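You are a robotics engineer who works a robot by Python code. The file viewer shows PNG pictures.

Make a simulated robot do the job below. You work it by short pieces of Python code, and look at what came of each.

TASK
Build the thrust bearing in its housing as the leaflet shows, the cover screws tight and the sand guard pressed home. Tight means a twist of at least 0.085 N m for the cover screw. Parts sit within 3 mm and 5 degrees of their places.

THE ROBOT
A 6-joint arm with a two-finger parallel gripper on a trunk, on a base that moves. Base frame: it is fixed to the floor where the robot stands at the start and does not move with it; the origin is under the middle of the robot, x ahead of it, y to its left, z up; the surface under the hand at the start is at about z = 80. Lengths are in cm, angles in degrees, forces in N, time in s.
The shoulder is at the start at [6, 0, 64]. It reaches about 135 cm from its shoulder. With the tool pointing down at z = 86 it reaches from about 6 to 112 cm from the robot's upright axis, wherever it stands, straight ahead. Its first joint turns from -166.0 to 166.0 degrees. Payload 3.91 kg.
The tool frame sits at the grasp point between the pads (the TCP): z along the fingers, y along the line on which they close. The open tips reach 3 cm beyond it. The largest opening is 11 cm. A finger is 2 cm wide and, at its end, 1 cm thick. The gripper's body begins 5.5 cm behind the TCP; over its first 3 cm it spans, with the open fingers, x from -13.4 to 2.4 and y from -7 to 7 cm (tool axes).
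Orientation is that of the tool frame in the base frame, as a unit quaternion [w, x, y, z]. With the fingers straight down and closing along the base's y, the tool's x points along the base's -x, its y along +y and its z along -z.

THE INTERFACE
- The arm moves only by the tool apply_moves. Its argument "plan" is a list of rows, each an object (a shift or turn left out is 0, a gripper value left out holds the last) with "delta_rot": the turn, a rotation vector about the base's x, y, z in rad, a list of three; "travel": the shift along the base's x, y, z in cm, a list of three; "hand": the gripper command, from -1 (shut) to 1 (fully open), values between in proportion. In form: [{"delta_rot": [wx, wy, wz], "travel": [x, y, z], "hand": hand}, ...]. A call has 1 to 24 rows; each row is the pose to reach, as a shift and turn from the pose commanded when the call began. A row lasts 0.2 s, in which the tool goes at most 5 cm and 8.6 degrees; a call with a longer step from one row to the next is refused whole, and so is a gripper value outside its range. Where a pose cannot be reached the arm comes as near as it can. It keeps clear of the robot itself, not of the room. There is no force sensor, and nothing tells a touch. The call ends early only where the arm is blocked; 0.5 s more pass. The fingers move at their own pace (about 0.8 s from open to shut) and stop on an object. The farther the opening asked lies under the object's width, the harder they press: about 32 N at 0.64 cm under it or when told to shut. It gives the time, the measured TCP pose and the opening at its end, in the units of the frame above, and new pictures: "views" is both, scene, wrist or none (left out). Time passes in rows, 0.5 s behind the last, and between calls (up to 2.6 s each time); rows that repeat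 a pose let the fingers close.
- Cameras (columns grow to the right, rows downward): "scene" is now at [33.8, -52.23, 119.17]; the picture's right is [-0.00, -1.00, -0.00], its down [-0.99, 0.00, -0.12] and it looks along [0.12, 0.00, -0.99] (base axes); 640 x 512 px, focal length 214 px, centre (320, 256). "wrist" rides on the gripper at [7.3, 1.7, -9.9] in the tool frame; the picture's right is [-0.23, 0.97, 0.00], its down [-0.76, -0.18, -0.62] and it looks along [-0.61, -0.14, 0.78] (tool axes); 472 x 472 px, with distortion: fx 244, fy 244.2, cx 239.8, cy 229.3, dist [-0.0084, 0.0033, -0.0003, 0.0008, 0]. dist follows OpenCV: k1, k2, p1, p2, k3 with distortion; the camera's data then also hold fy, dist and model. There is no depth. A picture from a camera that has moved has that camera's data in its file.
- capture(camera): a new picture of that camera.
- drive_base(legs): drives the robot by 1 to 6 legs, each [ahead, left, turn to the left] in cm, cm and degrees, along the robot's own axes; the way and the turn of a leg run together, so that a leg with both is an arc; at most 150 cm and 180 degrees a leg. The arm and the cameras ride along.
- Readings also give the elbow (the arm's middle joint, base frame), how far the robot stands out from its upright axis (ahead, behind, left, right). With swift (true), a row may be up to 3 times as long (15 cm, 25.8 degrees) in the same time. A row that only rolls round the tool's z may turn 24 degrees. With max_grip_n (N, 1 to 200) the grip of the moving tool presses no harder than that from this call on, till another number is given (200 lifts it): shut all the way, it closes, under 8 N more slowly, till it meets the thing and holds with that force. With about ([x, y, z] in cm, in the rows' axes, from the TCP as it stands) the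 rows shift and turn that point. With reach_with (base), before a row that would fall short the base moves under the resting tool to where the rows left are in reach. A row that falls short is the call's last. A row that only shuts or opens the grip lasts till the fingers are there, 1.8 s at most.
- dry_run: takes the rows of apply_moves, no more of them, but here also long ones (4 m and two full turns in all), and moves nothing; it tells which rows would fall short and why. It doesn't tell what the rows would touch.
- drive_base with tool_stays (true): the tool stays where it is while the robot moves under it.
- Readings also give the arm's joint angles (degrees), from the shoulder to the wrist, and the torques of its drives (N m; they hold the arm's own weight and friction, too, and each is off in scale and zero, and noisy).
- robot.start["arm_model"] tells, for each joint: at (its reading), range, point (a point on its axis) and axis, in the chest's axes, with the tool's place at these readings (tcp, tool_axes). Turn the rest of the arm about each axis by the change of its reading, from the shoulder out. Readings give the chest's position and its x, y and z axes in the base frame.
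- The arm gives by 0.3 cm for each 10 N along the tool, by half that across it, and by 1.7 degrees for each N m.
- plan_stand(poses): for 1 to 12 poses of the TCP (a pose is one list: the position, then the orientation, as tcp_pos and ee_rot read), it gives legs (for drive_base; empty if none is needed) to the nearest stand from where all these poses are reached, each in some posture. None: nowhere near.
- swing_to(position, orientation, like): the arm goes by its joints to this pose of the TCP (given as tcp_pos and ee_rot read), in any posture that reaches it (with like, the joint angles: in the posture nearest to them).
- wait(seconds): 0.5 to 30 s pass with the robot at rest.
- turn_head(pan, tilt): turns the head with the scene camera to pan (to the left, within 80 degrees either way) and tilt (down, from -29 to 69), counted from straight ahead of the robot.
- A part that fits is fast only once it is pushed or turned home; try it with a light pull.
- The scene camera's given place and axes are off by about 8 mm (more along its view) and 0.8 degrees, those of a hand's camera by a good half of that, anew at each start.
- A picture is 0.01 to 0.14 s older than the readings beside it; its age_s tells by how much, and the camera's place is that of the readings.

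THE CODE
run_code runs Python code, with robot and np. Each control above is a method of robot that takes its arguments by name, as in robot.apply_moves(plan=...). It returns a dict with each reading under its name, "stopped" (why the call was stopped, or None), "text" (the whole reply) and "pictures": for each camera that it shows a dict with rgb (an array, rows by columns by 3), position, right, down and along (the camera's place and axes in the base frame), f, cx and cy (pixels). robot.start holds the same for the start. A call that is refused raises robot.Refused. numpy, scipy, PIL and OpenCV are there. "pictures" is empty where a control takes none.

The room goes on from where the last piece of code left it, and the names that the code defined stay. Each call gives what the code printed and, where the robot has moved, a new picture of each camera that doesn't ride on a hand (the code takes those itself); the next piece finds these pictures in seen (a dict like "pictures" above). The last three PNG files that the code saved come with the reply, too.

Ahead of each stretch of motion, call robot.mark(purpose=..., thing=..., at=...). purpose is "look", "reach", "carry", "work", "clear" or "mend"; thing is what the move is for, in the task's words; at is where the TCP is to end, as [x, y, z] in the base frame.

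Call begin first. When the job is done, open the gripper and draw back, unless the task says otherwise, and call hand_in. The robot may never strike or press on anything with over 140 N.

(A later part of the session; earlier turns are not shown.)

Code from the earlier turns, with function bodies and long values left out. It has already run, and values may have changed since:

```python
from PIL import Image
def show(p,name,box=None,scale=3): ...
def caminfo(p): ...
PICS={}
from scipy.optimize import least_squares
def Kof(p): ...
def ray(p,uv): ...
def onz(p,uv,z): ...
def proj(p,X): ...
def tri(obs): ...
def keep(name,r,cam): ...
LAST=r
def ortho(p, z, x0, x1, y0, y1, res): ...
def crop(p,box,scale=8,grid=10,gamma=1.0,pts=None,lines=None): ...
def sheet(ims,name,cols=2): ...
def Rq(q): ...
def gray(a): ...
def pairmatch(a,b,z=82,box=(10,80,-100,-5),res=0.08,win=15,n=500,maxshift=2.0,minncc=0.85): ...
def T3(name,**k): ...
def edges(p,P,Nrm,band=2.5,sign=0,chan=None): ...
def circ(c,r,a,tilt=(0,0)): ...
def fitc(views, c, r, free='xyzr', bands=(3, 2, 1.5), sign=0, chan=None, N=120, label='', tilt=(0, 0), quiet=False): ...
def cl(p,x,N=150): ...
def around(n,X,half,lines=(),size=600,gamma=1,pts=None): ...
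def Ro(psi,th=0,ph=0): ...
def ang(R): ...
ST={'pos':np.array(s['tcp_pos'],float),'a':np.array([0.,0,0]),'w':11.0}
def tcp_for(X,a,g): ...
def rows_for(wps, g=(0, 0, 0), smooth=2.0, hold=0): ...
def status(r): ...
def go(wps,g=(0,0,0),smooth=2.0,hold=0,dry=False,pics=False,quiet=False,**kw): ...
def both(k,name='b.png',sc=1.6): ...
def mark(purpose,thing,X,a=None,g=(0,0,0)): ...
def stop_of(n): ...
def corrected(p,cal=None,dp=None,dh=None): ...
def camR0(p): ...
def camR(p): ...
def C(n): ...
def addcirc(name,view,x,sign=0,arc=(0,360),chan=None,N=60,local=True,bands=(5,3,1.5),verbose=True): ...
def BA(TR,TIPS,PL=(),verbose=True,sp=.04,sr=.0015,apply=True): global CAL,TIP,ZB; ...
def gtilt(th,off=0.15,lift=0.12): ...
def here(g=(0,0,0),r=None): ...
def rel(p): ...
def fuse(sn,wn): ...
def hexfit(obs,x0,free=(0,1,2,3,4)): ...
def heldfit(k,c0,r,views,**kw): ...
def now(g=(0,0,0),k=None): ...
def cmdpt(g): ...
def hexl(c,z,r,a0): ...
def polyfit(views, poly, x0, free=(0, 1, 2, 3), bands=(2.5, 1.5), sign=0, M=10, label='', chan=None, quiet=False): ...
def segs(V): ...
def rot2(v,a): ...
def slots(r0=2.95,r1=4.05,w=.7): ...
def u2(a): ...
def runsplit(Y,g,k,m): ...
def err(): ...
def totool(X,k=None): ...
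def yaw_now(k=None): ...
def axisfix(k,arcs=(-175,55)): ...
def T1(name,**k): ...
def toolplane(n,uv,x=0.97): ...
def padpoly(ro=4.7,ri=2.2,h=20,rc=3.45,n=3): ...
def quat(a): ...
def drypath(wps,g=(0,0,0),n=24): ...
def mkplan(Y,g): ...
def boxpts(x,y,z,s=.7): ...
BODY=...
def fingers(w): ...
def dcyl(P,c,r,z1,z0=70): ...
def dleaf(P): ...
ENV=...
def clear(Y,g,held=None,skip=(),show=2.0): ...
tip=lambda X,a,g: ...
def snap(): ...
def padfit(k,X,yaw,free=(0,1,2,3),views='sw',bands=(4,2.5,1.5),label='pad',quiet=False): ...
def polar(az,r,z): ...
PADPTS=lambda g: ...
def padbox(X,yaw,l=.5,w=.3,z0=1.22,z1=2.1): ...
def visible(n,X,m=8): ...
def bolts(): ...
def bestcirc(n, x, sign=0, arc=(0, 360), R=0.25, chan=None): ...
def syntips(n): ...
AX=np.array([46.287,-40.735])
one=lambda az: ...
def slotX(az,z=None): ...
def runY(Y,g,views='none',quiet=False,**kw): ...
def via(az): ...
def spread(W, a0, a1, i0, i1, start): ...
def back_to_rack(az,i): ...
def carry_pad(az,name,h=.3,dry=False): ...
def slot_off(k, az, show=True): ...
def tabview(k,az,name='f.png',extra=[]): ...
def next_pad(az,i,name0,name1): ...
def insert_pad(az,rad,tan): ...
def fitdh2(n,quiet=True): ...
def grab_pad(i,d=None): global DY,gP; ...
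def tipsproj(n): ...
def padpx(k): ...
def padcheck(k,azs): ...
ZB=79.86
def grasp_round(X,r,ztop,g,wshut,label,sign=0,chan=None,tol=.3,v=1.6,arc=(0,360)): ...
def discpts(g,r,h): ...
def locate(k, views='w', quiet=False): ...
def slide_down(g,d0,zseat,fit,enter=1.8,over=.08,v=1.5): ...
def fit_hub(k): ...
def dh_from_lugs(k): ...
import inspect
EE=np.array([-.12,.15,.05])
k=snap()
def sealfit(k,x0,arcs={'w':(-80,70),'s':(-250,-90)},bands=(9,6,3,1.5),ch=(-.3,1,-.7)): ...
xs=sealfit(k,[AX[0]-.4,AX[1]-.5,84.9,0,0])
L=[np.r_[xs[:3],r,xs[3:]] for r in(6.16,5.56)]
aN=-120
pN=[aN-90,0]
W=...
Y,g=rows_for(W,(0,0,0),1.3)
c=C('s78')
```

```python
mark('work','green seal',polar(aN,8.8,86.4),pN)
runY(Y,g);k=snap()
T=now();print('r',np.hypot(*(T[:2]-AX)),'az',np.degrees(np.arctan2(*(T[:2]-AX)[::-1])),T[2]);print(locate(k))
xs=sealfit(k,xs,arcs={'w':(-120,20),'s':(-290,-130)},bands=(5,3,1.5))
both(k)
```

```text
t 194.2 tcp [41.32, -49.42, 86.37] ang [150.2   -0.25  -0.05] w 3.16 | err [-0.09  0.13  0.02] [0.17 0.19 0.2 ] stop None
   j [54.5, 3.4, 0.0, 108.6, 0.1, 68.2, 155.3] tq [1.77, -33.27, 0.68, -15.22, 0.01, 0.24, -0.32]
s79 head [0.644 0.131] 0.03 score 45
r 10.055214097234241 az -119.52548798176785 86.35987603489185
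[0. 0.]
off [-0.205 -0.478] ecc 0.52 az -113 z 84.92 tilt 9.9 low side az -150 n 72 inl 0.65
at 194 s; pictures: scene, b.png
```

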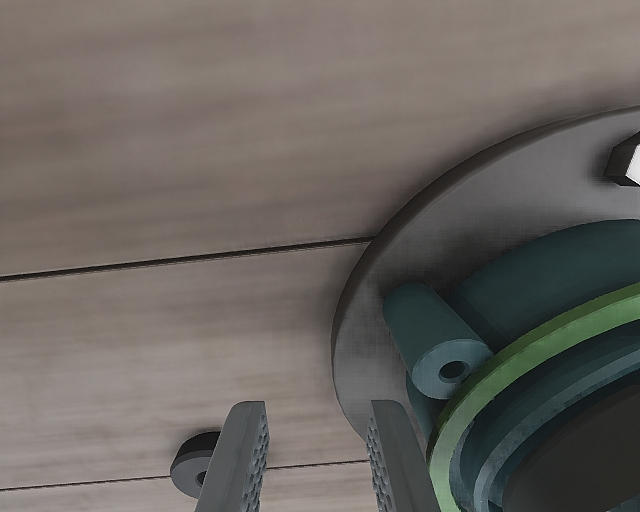

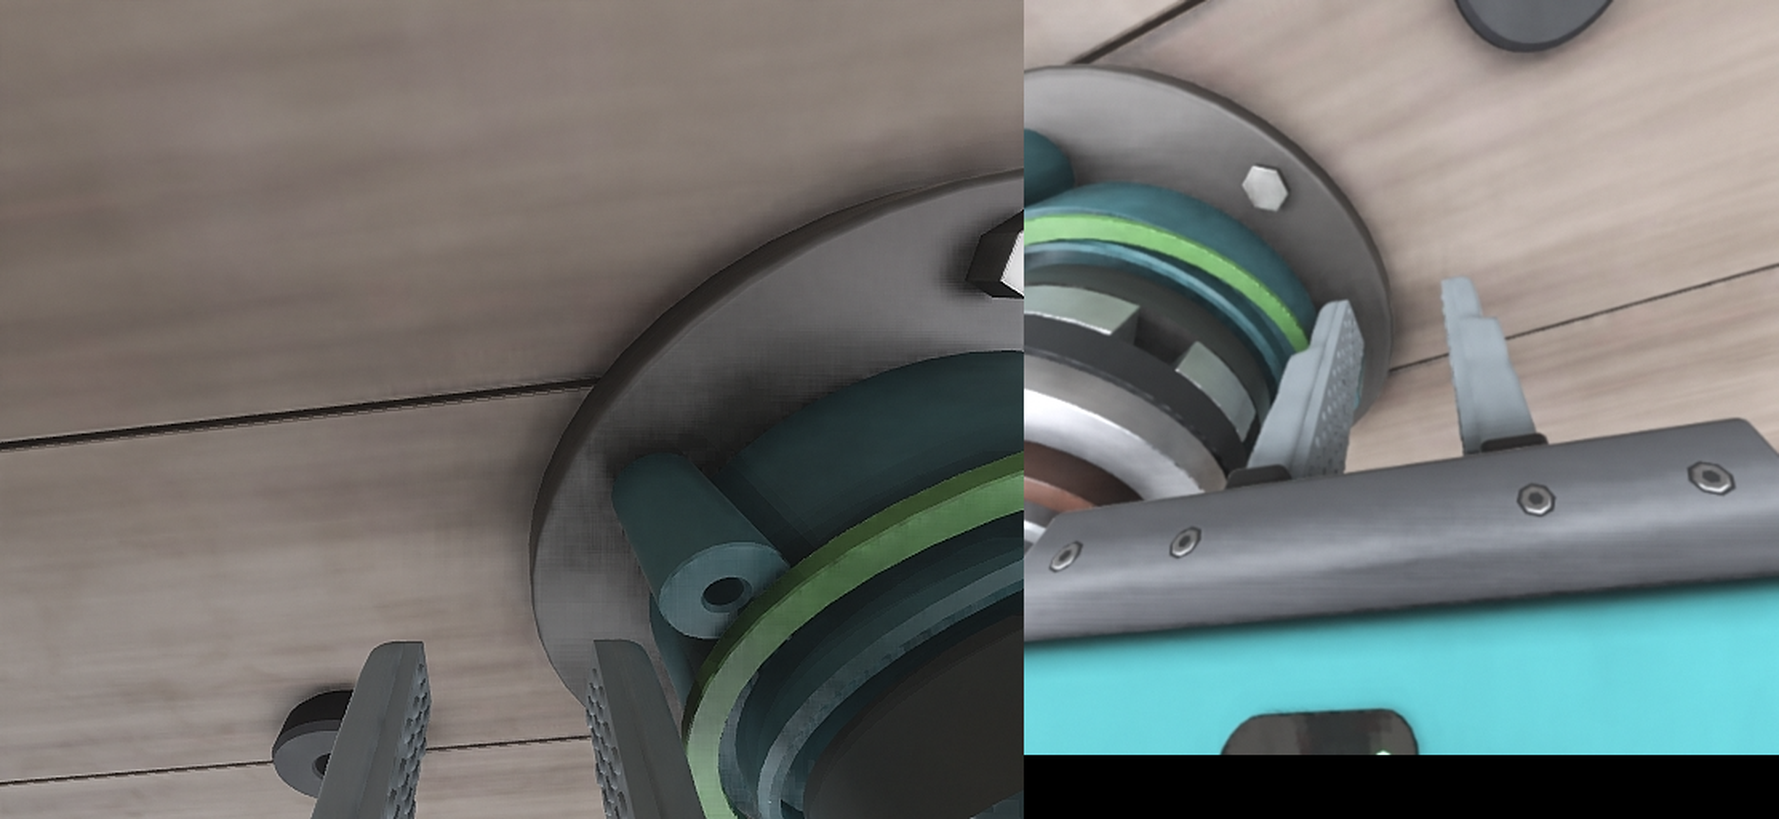

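```python
go([dict(d=-.55*u2(aN),v=.6),dict(d=-.72*u2(aN),v=.3)],smooth=.8);k=snap()
T=now();print('r',np.hypot(*(T[:2]-AX)),'az',np.degrees(np.arctan2(*(T[:2]-AX)[::-1])),T[2])
xs=sealfit(k,[*AX,84.2,0,0],arcs={'w':(-120,20),'s':(-290,-130)},bands=(5,3,1.5))
both(k)
```

```text
t 195.6 tcp [41.94, -48.32, 86.34] ang [150.2   -0.25  -0.05] w 3.16 | err [-0.1   0.13 -0.01] [0.17 0.19 0.2 ] stop None
   j [53.5, 2.9, 0.0, 109.2, 0.0, 68.1, 156.3] tq [2.03, -32.41, 0.18, -16.55, 0.07, 0.23, -0.14]
s80 head [0.818 0.107] -0.018 score 49
r 8.783285453030548 az -119.99829717706497 86.32966256195543
off [ 0.103 -0.004] ecc 0.10 az -2 z 84.27 tilt 1.2 low side az -123 n 89 inl 0.69
at 196 s; pictures: scene, b.png
```

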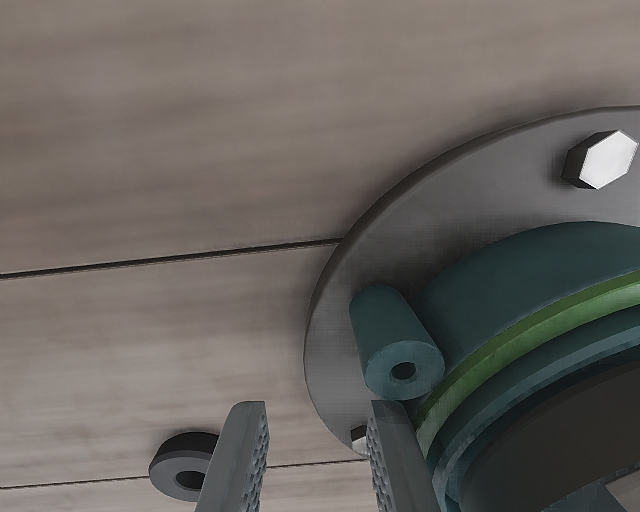

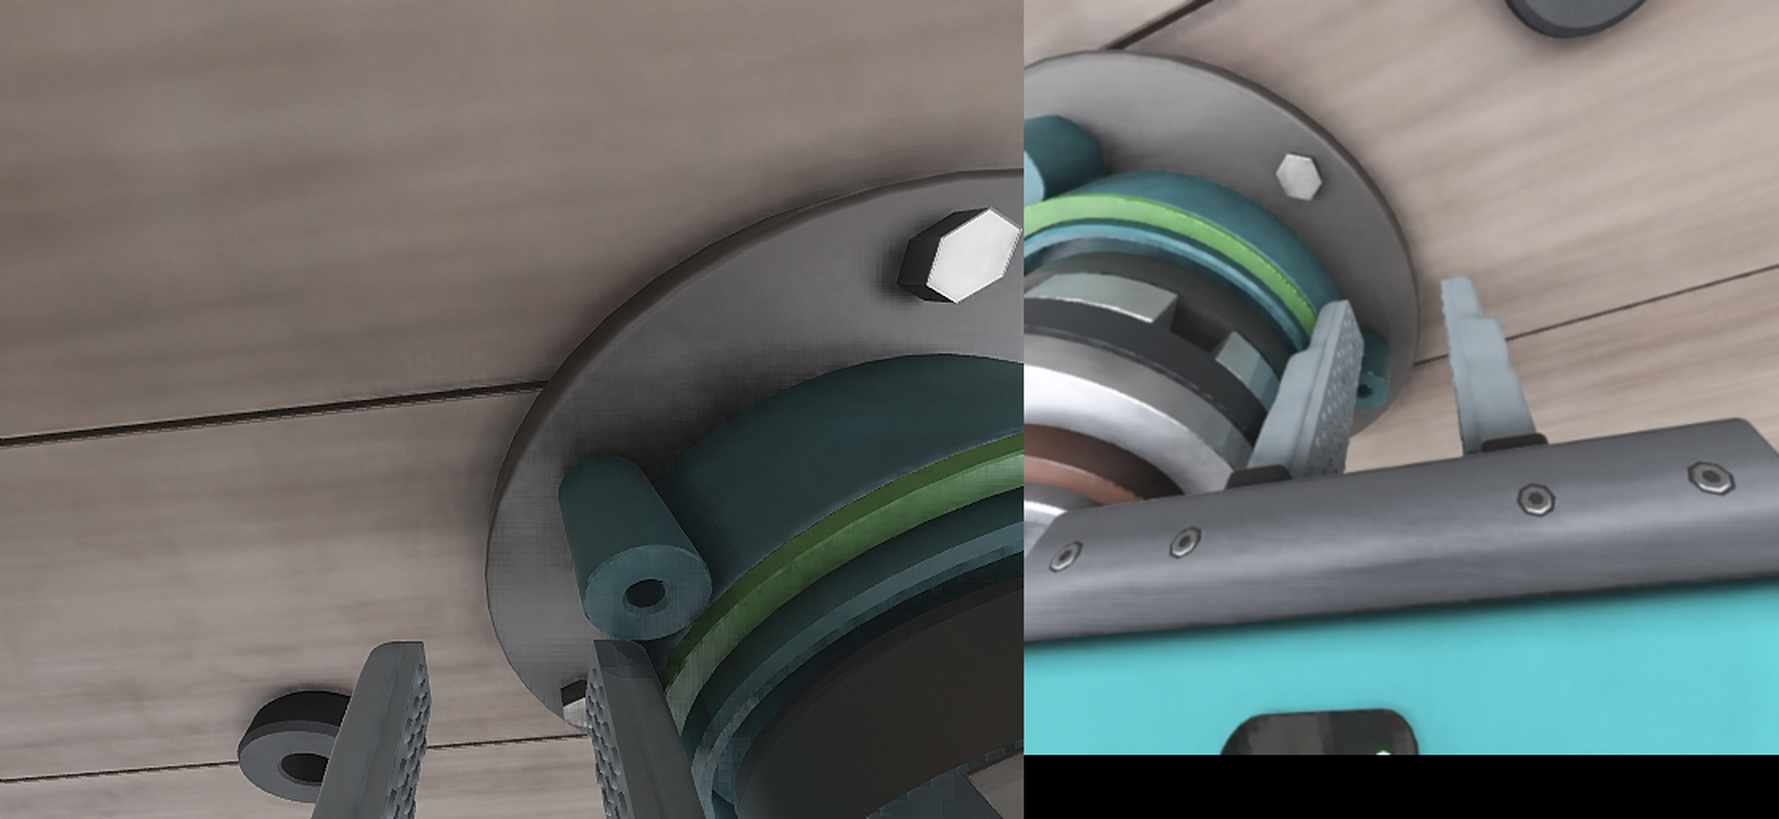

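```python
L=[np.r_[AX,84.2,6.16],np.r_[AX,83.9,6.16],np.r_[AX,84.7,5.5]]
sheet([around('w%d'%k,polar(-60,5.8,84.2),4.5,lines=L,size=900),around('s%d'%k,polar(-165,5.8,84.2),3.5,lines=L,size=900)],'a.png')
# pictures in which the cover shows
Xc=np.array([52.4,-89.5,86])
good=[]
for n in PICS:
    try:
        p=C(n);uv=proj(p,Xc)[0];d=(Xc-p['position'])@p['along'];h,w=p['rgb'].shape[:2]
        if d>3 and 0<uv[0]<w and 0<uv[1]<(h if n[0]=='s' else 290): good.append((n,round(d),uv.round().tolist()))
    except Exception as e: pass
print(good)
```

```text
[('s0', 35, [550.0, 172.0]), ('w0', 59, [118.0, 276.0]), ('s59', 30, [581.0, 493.0])]
at 196 s; pictures: a.png
```

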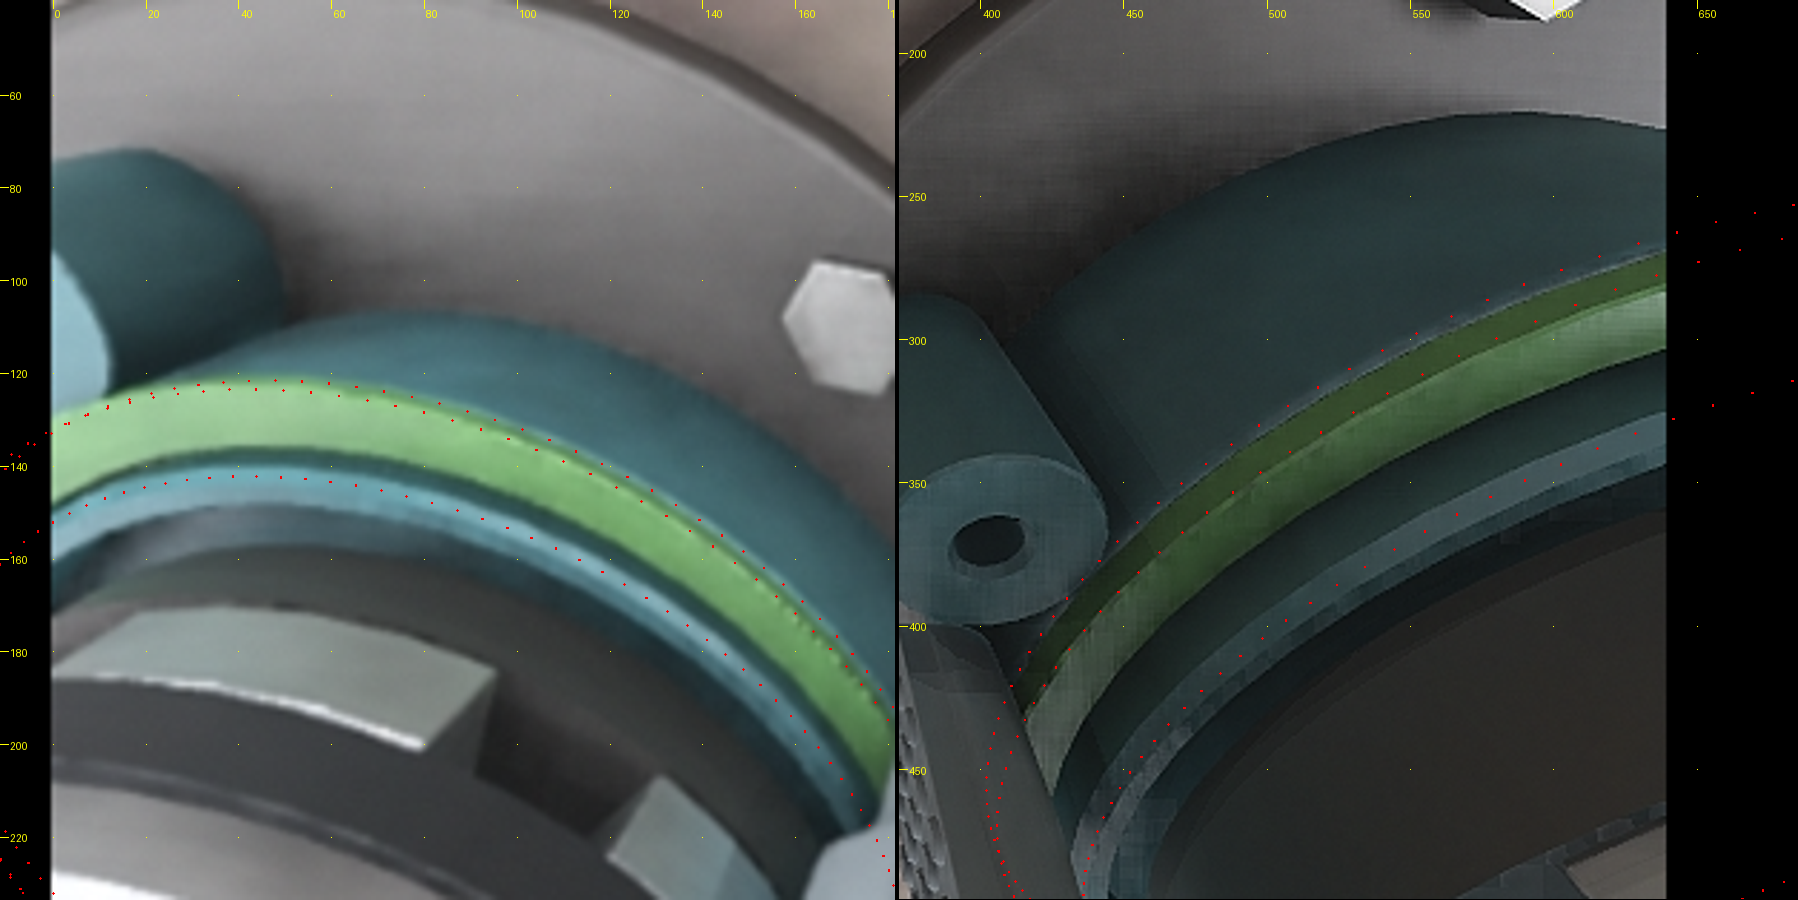

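```python
ims=[around('s0',Xc,14,size=600,gamma=.7),around('w0',Xc,14,size=600,gamma=.7),around('s59',Xc,12,size=600,gamma=.7)]
for n in ('s74','w74','s67'):
    ims.append(Image.fromarray((255*(PICS[n]['rgb']/255.)**.7).astype(np.uint8)).resize((600,int(600*PICS[n]['rgb'].shape[0]/PICS[n]['rgb'].shape[1]))))
sheet(ims,'a.png',3)
for kk in range(58,76): print(kk,now(k=kk).round(1),yaw_now(kk).round(0))
```

```text
58 [ 42.5 -67.6  84.1] [62.  0.  0.]
59 [ 46.4 -40.6  99.8] [50. -0.  0.]
60 [ 46.4 -40.7  97.7] [50. -0.  0.]
61 [ 46.3 -40.6  92.8] [50. -0.  0.]
62 [ 54.  -22.4  86.1] [-25.   0.   0.]
63 [ 54.2 -22.4  83.3] [-25.   0.   0.]
64 [ 54.1 -22.4  83.2] [-25.  -0.   0.]
65 [ 46.3 -40.8  94.7] [-100.    0.   -0.]
66 [ 46.3 -40.7  92.9] [-100.    0.   -0.]
67 [ 55.  -67.5  86.7] [170.   0.   0.]
68 [ 55.5 -67.5  83.7] [170.   0.   0.]
69 [ 55.5 -67.6  83.8] [170.  -0.   0.]
70 [ 59.2 -74.1  84. ] [170.   0.  -0.]
71 [ 58.9 -73.9  83.8] [156.  -0.  -0.]
72 [ 58.9 -73.9  83.8] [156.   0.  -0.]
73 [ 58.9 -73.9  83.8] [156.   0.  -0.]
74 [ 58.3 -73.9  87.1] [156.   0.  -0.]
75 [ 46.9 -47.1  93.3] [-174.   -0.   -0.]
at 196 s; pictures: a.png
```

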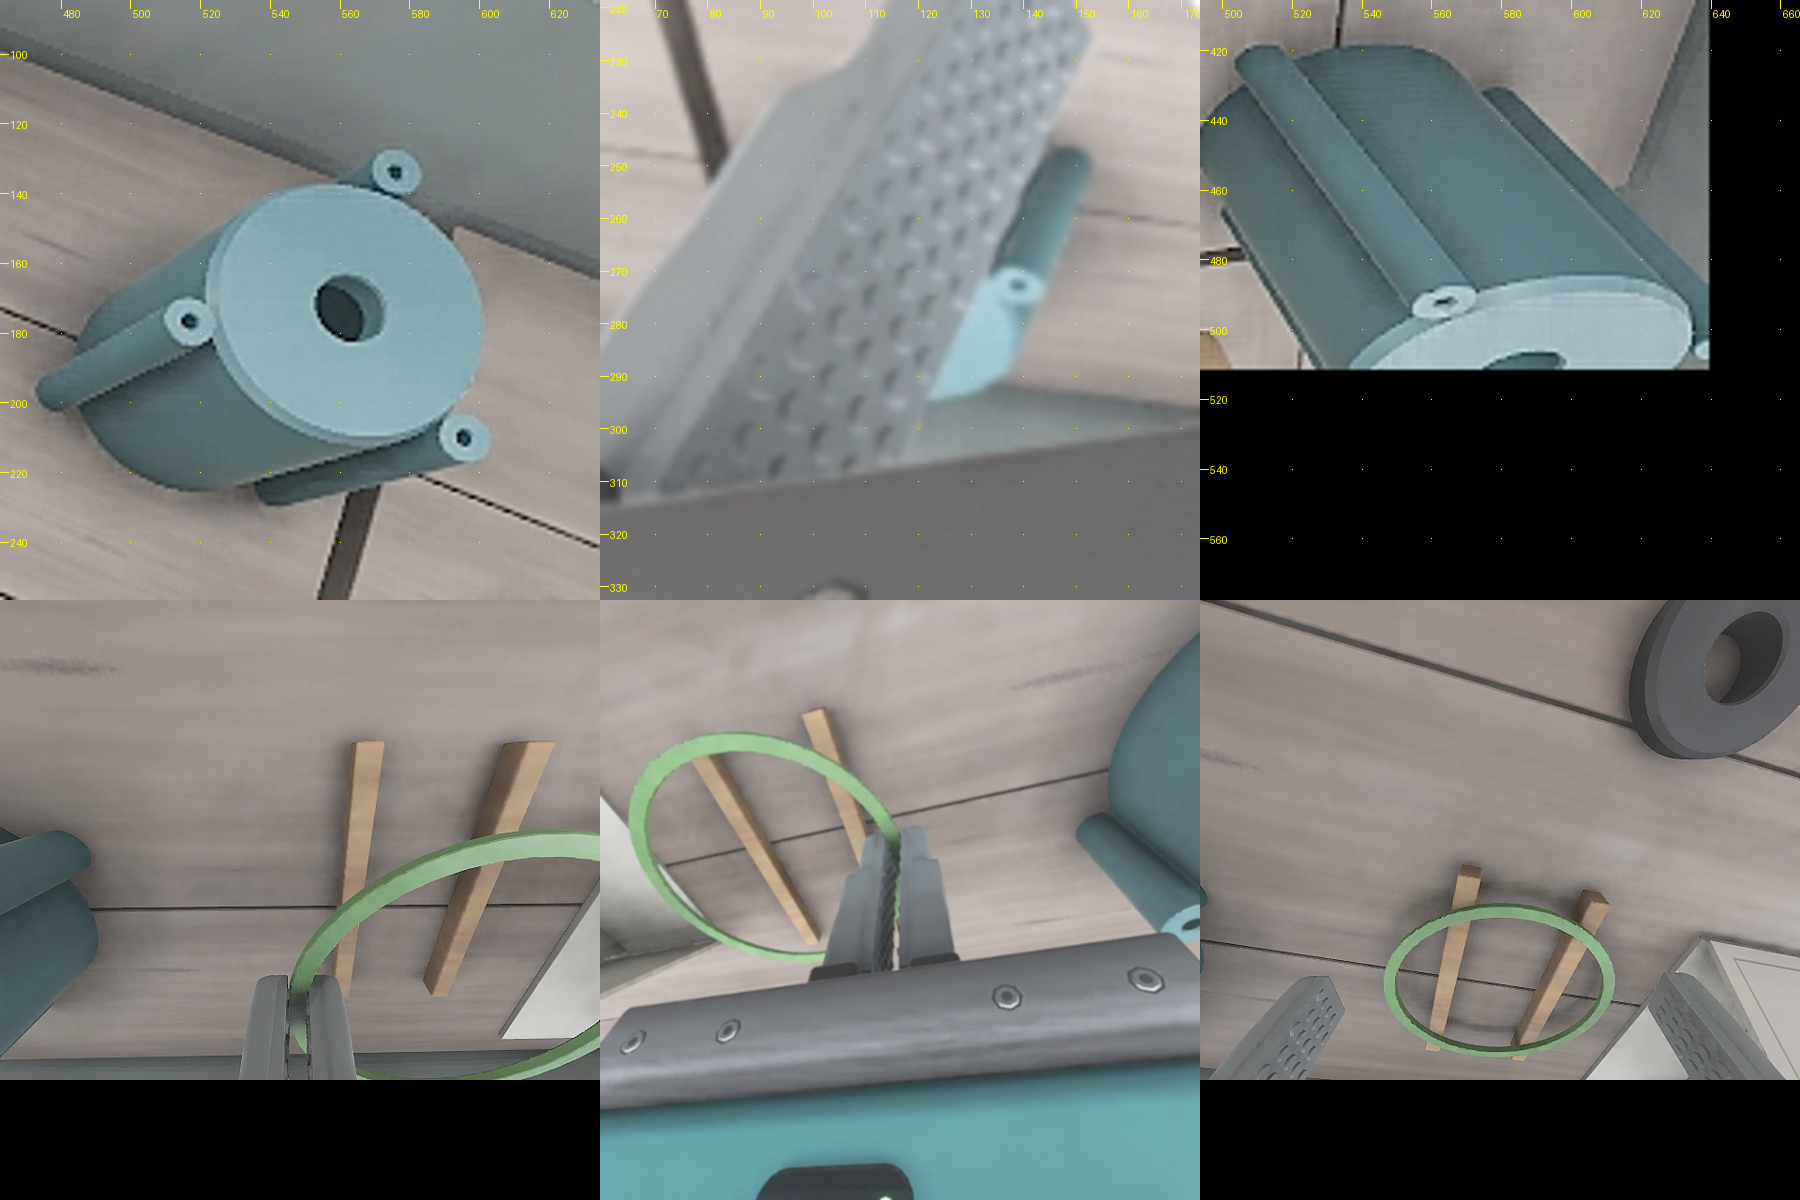

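```python
p=C('s0')
LA=onz(p,np.array([[516.8,176.5]]),87.6);LBb=onz(p,np.array([[575.8,133.8]]),87.6);LC=onz(p,np.array([[595.5,210.0]]),87.6)
print(LA,LBb,LC,[np.linalg.norm(a-b) for a,b in((LA,LBb),(LBb,LC),(LC,LA))],7.17*3**.5)
cc=(LA+LBb+LC)/3;print(cc,[np.degrees(np.arctan2(*(a-cc)[1::-1])) for a in(LA,LBb,LC)])
T1('A',s0=(516.8,176.5),s59=(563,491.7));T1('C',s0=(595.5,210),w0=(139,272.7))
aC=[-139,0]
LC0=np.array([46.9,-94.3,87.6])
ENV['cover']=lambda P:dcyl(P,(52.4,-89.5),6.2,88.2)
W=[dict(d=1.2*u2(aN),v=1.2),dict(p=polar(-112,13,92),a=[-203,0]),dict(p=[44.5,-80,95.5],a=[-152,0]),dict(p=LC0+[0,0,6.5]+.8*u2(-139),a=aC,w=3.4)]
Y,g=rows_for(W,(0,0,0),2.0);clear(Y,g,show=3);print(drypath(W+[dict(p=LC0+[0,0,-3.7]),dict(d=[0,0,18])]))
```

```text
[ 50.793 -82.444  87.6  ] [ 57.879 -92.658  87.6  ] [ 45.468 -93.697  87.6  ] [np.float64(12.431200952996543), np.float64(12.454252273085466), np.float64(12.448566058312)] 12.418804290268849
[ 51.38 -89.6   87.6 ] [np.float64(94.6893003677613), np.float64(-25.203239569158146), np.float64(-145.27962950259334)]
A [ 50.72 -82.43  87.55] [[-0.4, 0.6], [1.1, 0.5]]
C [ 39.74 -72.86 101.04] [[-28.4, 12.8], [-5.5, 10.1]]
15 rows; near: {('palm', 'shaft'): (1.13, 15), ('palm', 'stack'): (0.95, 15), ('head', 'stack'): (0.69, 15), ('fing', 'housing'): (-0.75, 15), ('fing', 'stack'): (1.11, 15)}
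would fall short: row 19, 20, 21 (row 19: the arm is stretched; short by 1.1 cm and 0.0 degrees; no clear posture reaches the last pose from here; it does with the base 0.0 cm ahead and -20.0 to the left; with reach_with the robot looks for a place from which the rows are in reach)
at 196 s; pictures: scene
```

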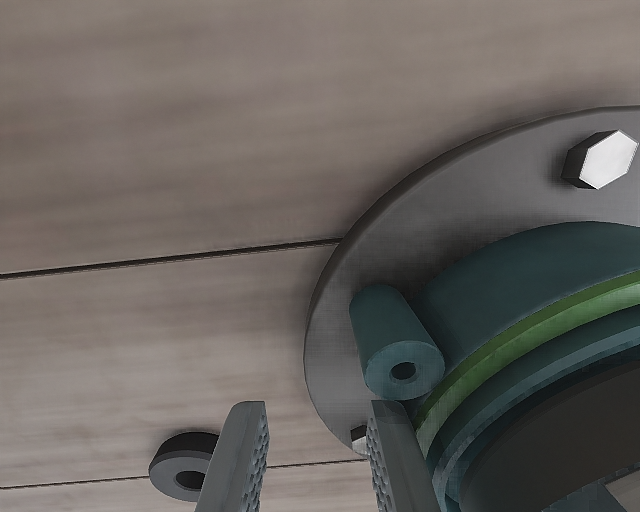

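```python
aC=[-145.3,0];LC0=np.array([45.45,-93.68,87.58])
ENV['cover']=lambda P:dcyl(P,(51.35,-89.6),6.2,88.2)
W1=[dict(d=1.0*u2(aN),v=1.2),dict(p=polar(-113,12.5,91),a=[-204,0])]
W2=[dict(p=[43.8,-80,95],a=[-160,0]),dict(p=LC0+[0,0,6.3]+.3*u2(-145.3),a=aC,w=3.4),dict(p=LC0+[0,0,4.6]+.2*u2(-145.3)-EE,v=2)]
Y,g=rows_for(W1+W2,(0,0,0),2.0);clear(Y,g,show=3);print(drypath(W1+W2+[dict(p=LC0+[0,0,-3.7]),dict(d=[0,0,8])]))
mark('reach','cover',LC0+[0,0,-3.6],aC)
runY(Y,g);k=snap();both(k)
```

```text
16 rows; near: {('palm', 'shaft'): (1.12, 16), ('palm', 'stack'): (0.96, 16), ('head', 'stack'): (0.7, 16), ('fing', 'cover'): (0.99, 15), ('fing', 'housing'): (-0.74, 16), ('fing', 'stack'): (1.09, 16)}
every row is in reach
t 199.5 tcp [45.34, -94.0, 92.15] ang [-145.45   -0.22   -0.07] w 3.39 | err [-0.07 -0.06  0.02] [-0.07  0.22 -0.15] stop None
   j [67.2, 49.7, 0.0, 30.3, -0.2, 99.7, 78.1] tq [2.5, -83.8, -1.18, -16.04, -0.05, -0.24, -0.19]
s81 head [ 0.668 -0.098] -0.022 score 52
at 200 s; pictures: scene, b.png
```

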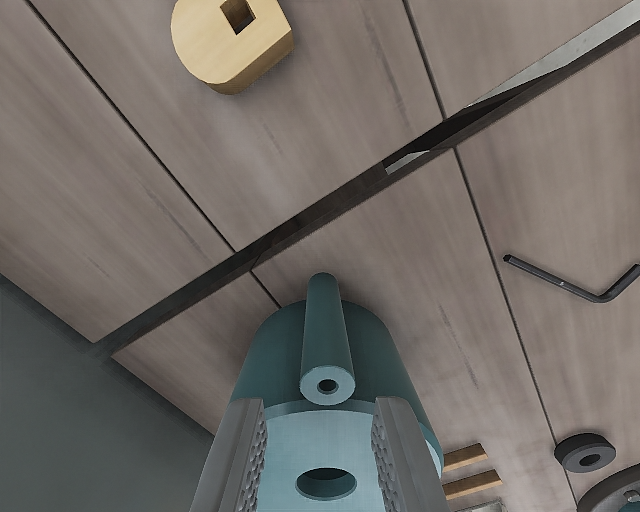

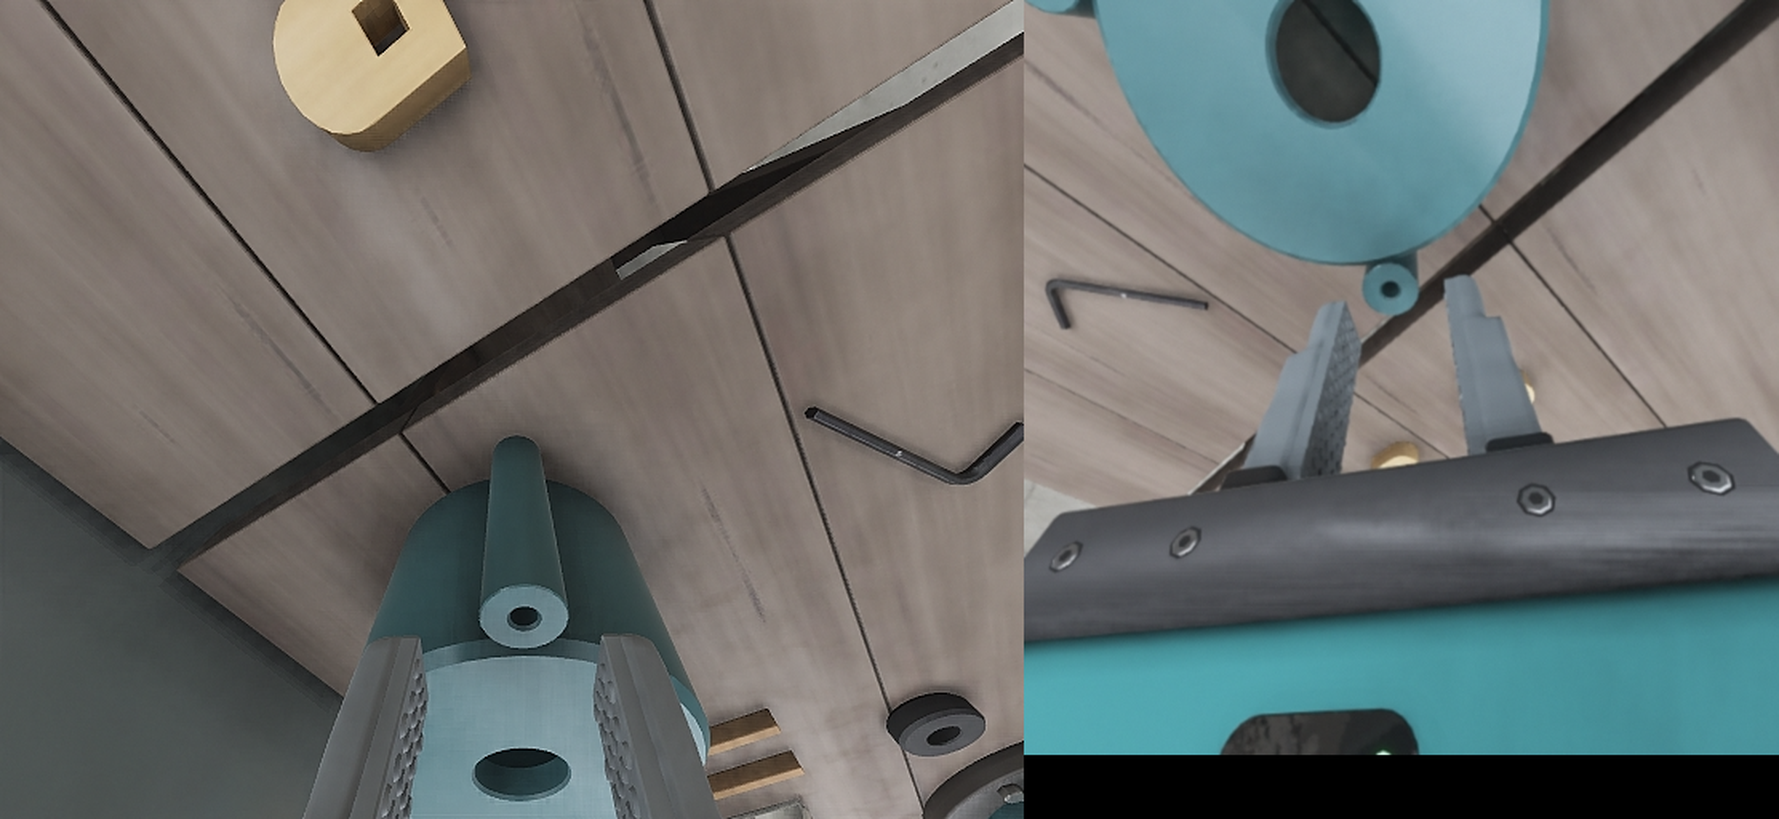

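```python
Lc=T1('lugC',s81=(327.3,385),w81=(228.8,180.5))
l1=fitc(['w81','s81'],Lc,.3,free='xyzr',sign=1,bands=(2.5,1.5),label='hole')
l2=fitc(['w81','s81'],Lc,1.0,free='xyzr',bands=(2.5,1.5),label='lug')
Hc=T1('ctr',s81=(326,483),w81=(187.5,33))
h1=fitc(['w81','s81'],Hc,1.55,free='xyzr',bands=(4,2.5,1.5),label='centre hole')
o1=fitc(['w81'],[*h1[:2],87.75],6.13,free='xy',sign=-1,chan=(-1,.5,.5),bands=(4,2.5,1.5),label='rim')
print(np.linalg.norm(l2[:2]-h1[:2]),np.degrees(np.arctan2(*(l2-h1)[1::-1])))
sheet([around('w81',Lc,2,lines=[l1,l2,o1],size=600),around('s81',Lc,2,lines=[l1,l2,o1],size=600),around('w81',Hc,2.5,lines=[h1],size=600),around('s81',Hc,2.5,lines=[h1],size=600),around('w81',Hc+3*u2(-145),7,lines=[h1,o1],size=600),around('s81',Lc-[0,0,6],3.5,lines=[np.r_[l2[:2],ZB,1.0],np.r_[h1[:2],ZB,6.13]],size=600,gamma=.6)],'a.png',3)
```

```text
lugC [ 45.47 -93.5   87.76] [[-0.4, -0.1], [-0.2, 0.1]]
hole c [ 45.459 -93.502  87.749] r 0.347  n 239 inl 0.92 med 0.14
lug c [ 45.456 -93.511  87.806] r 1.094  n 240 inl 0.72 med 0.26
ctr [ 51.48 -89.33  87.72] [[-0.8, -0.2], [-1.0, 0.2]]
centre hole c [ 51.371 -89.377  87.837] r 1.585  n 205 inl 0.67 med 0.33
rim c [ 51.514 -89.387  87.75 ] r 6.130  n 61 inl 0.44 med 0.56
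7.216634753359774 -145.05326458953334
at 200 s; pictures: a.png
```

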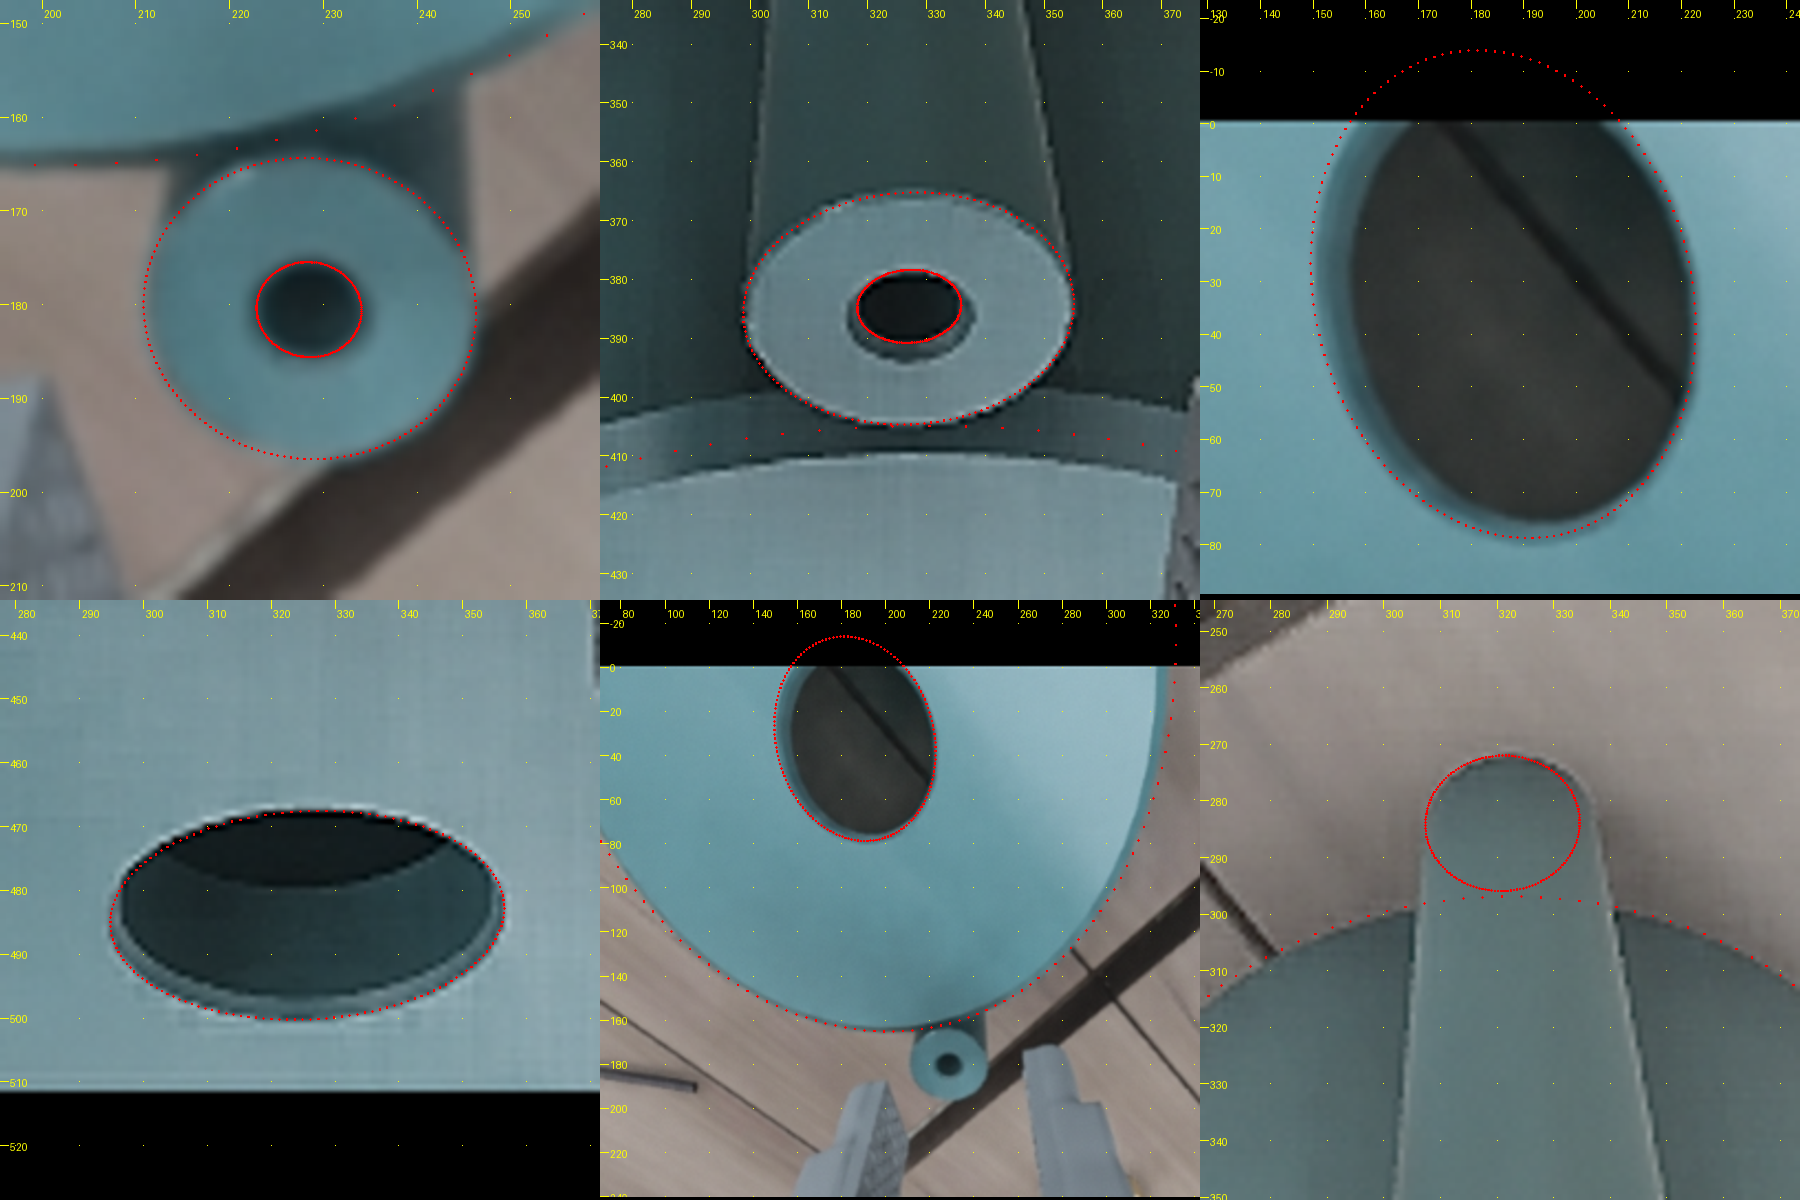

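```python
CC0=np.r_[h1[:2],87.85];LC0=np.r_[l2[:2],87.82];azC=-145.05
tg=np.r_[LC0[:2],84.05]-.05*u2(azC)
e=err();ya=azC-(yaw_now()[0]-ST['a'][0])
print(e,ya)
go([dict(p=np.r_[tg[:2],91.0]-e,a=[ya,0],v=1.2),dict(p=tg-e,v=2.0)],smooth=1.2);k=snap()
print(now()-tg,yaw_now())
l2b=fitc(['w%d'%k],LC0,1.094,free='xy',bands=(3,2.5,1.5),label='lug')
l1b=fitc(['w%d'%k],LC0-[0,0,.06],.347,free='xy',sign=1,bands=(3,2.5,1.5),label='hole')
print(totool(LC0),totool(CC0));both(k)
```

```text
[-0.007 -0.03   0.039] -144.9205538234823
t 201.3 tcp [45.48, -93.42, 83.75] ang [-144.83   -0.25    0.04] w 3.39 | err [-0.02  0.03 -0.26] [-0.18  0.18  0.09] stop None
   j [67.1, 46.3, 0.0, 45.4, -0.2, 88.0, 77.8] tq [2.13, -81.92, 0.05, -16.78, -0.01, -0.2, -0.26]
s82 head [ 0.65  -0.076] -0.019 score 52
[ 0.001  0.107 -0.161] [-144.891   -0.189    0.028]
lug c [ 45.394 -93.494  87.82 ] r 1.094  n 40 inl 0.85 med 0.16
numpy/_core/fromnumeric.py:3860: RuntimeWarning: Mean of empty slice.
  return _methods._mean(a, axis=axis, dtype=dtype,
numpy/_core/_methods.py:144: RuntimeWarning: invalid value encountered in scalar divide
  ret = ret.dtype.type(ret / rcount)
hole c [ 45.456 -93.511  87.76 ] r 0.347  n 0 inl nan med nan
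[-0.125  0.089 -3.931] [ 7.091  0.109 -3.985]
at 201 s; pictures: scene, b.png
```

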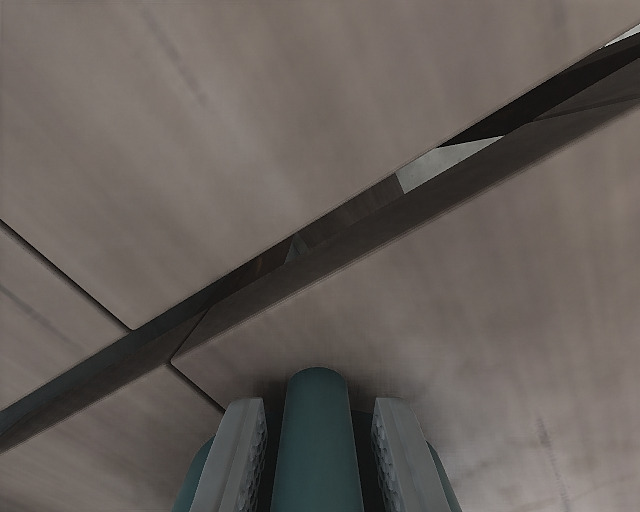

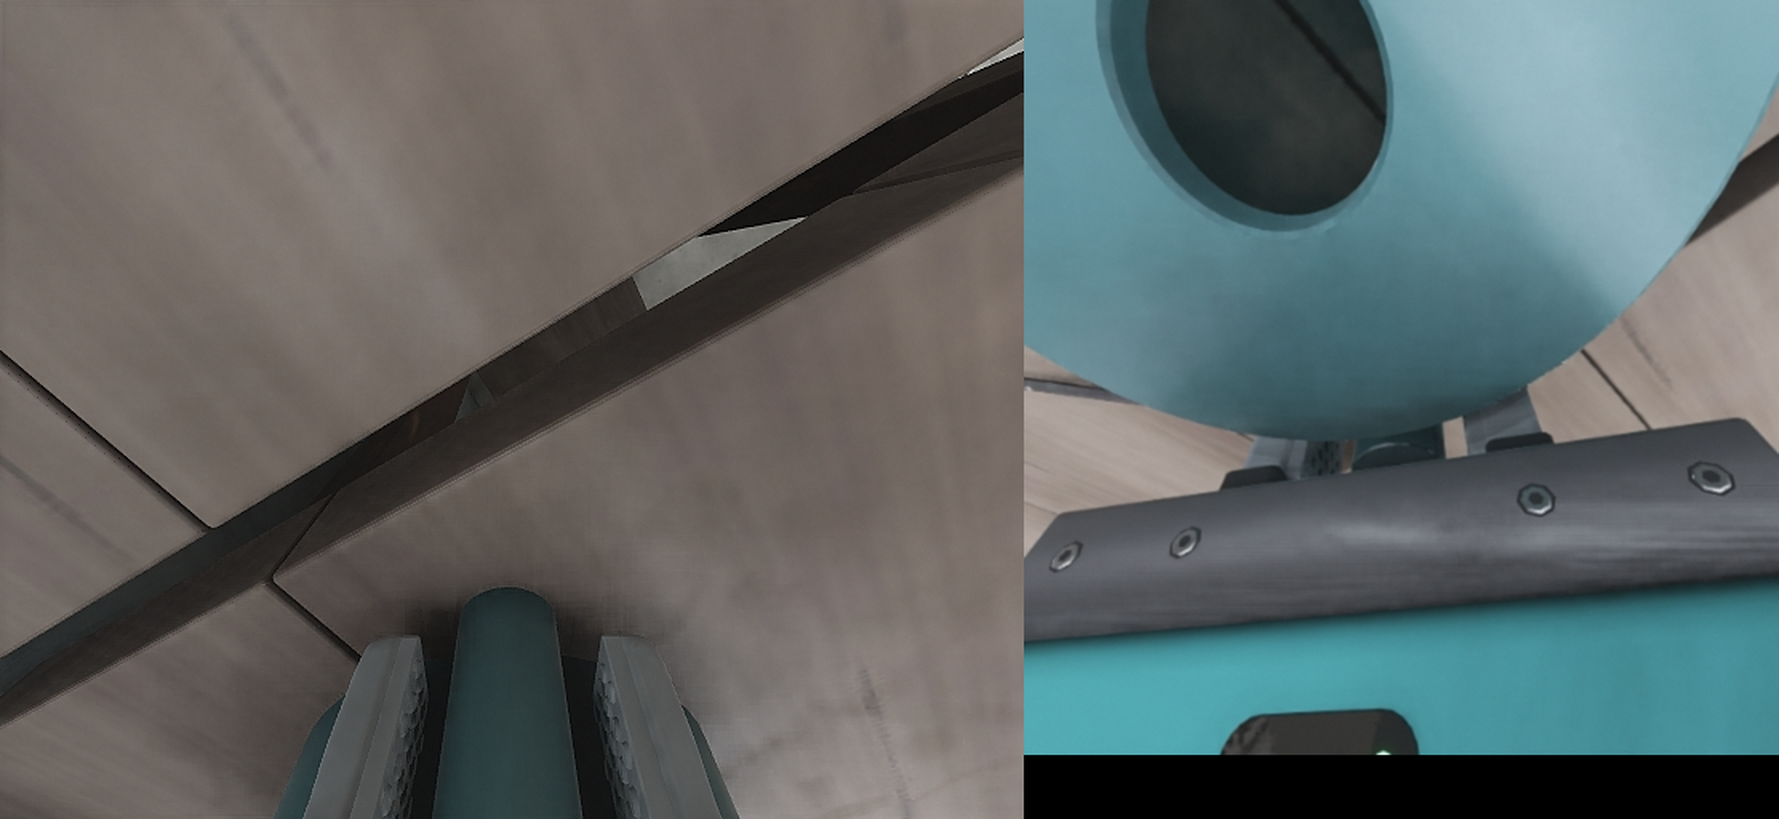

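```python
tq0=np.array(LAST['joint torques'])
go([dict(w=0,n=3)],smooth=.01,max_grip_n=200);k=snap();kg=k
tq0=np.array(LAST['joint torques'])
def holefit(k,X,quiet=False):
    # bore's top edge (r 1.5, 0.1 under the top face), chamfer's top edge (r 1.6) and top face rim seen by the wrist camera
    a=fitc(['w%d'%k],X,1.6,free='xy',bands=(5,3,1.5),label='chamfer',quiet=quiet)
    return a
a=holefit(k,CC0);print(totool(a[:3]))
sheet([around('w%d'%k,CC0+1.5*u2(azC),5,lines=[a,np.r_[a[:2],87.75,1.5],np.r_[a[:2],87.05,1.5],np.r_[a[:2],87.85,5.85]],size=900),around('s%d'%k,np.r_[LC0[:2],81],4,lines=[np.r_[LC0[:2],ZB,1.1],np.r_[a[:2],ZB,6.13]],size=900,gamma=.6)],'a.png')
```

```text
t 202.7 tcp [45.51, -93.41, 83.79] ang [-145.2    -0.33   -0.1 ] w 2.15 | err [ 0.01  0.04 -0.22] [-0.1   0.33 -0.28] stop None
   j [67.0, 46.3, 0.0, 45.4, -0.3, 88.0, 78.1] tq [2.41, -77.08, 0.06, -15.36, 0.61, -0.34, -0.46]
s83 head [ 0.678 -0.083] -0.002 score 40
chamfer c [ 51.428 -89.302  87.85 ] r 1.600  n 72 inl 0.35 med 1.02
[ 7.171  0.042 -3.956]
at 203 s; pictures: scene, a.png
```

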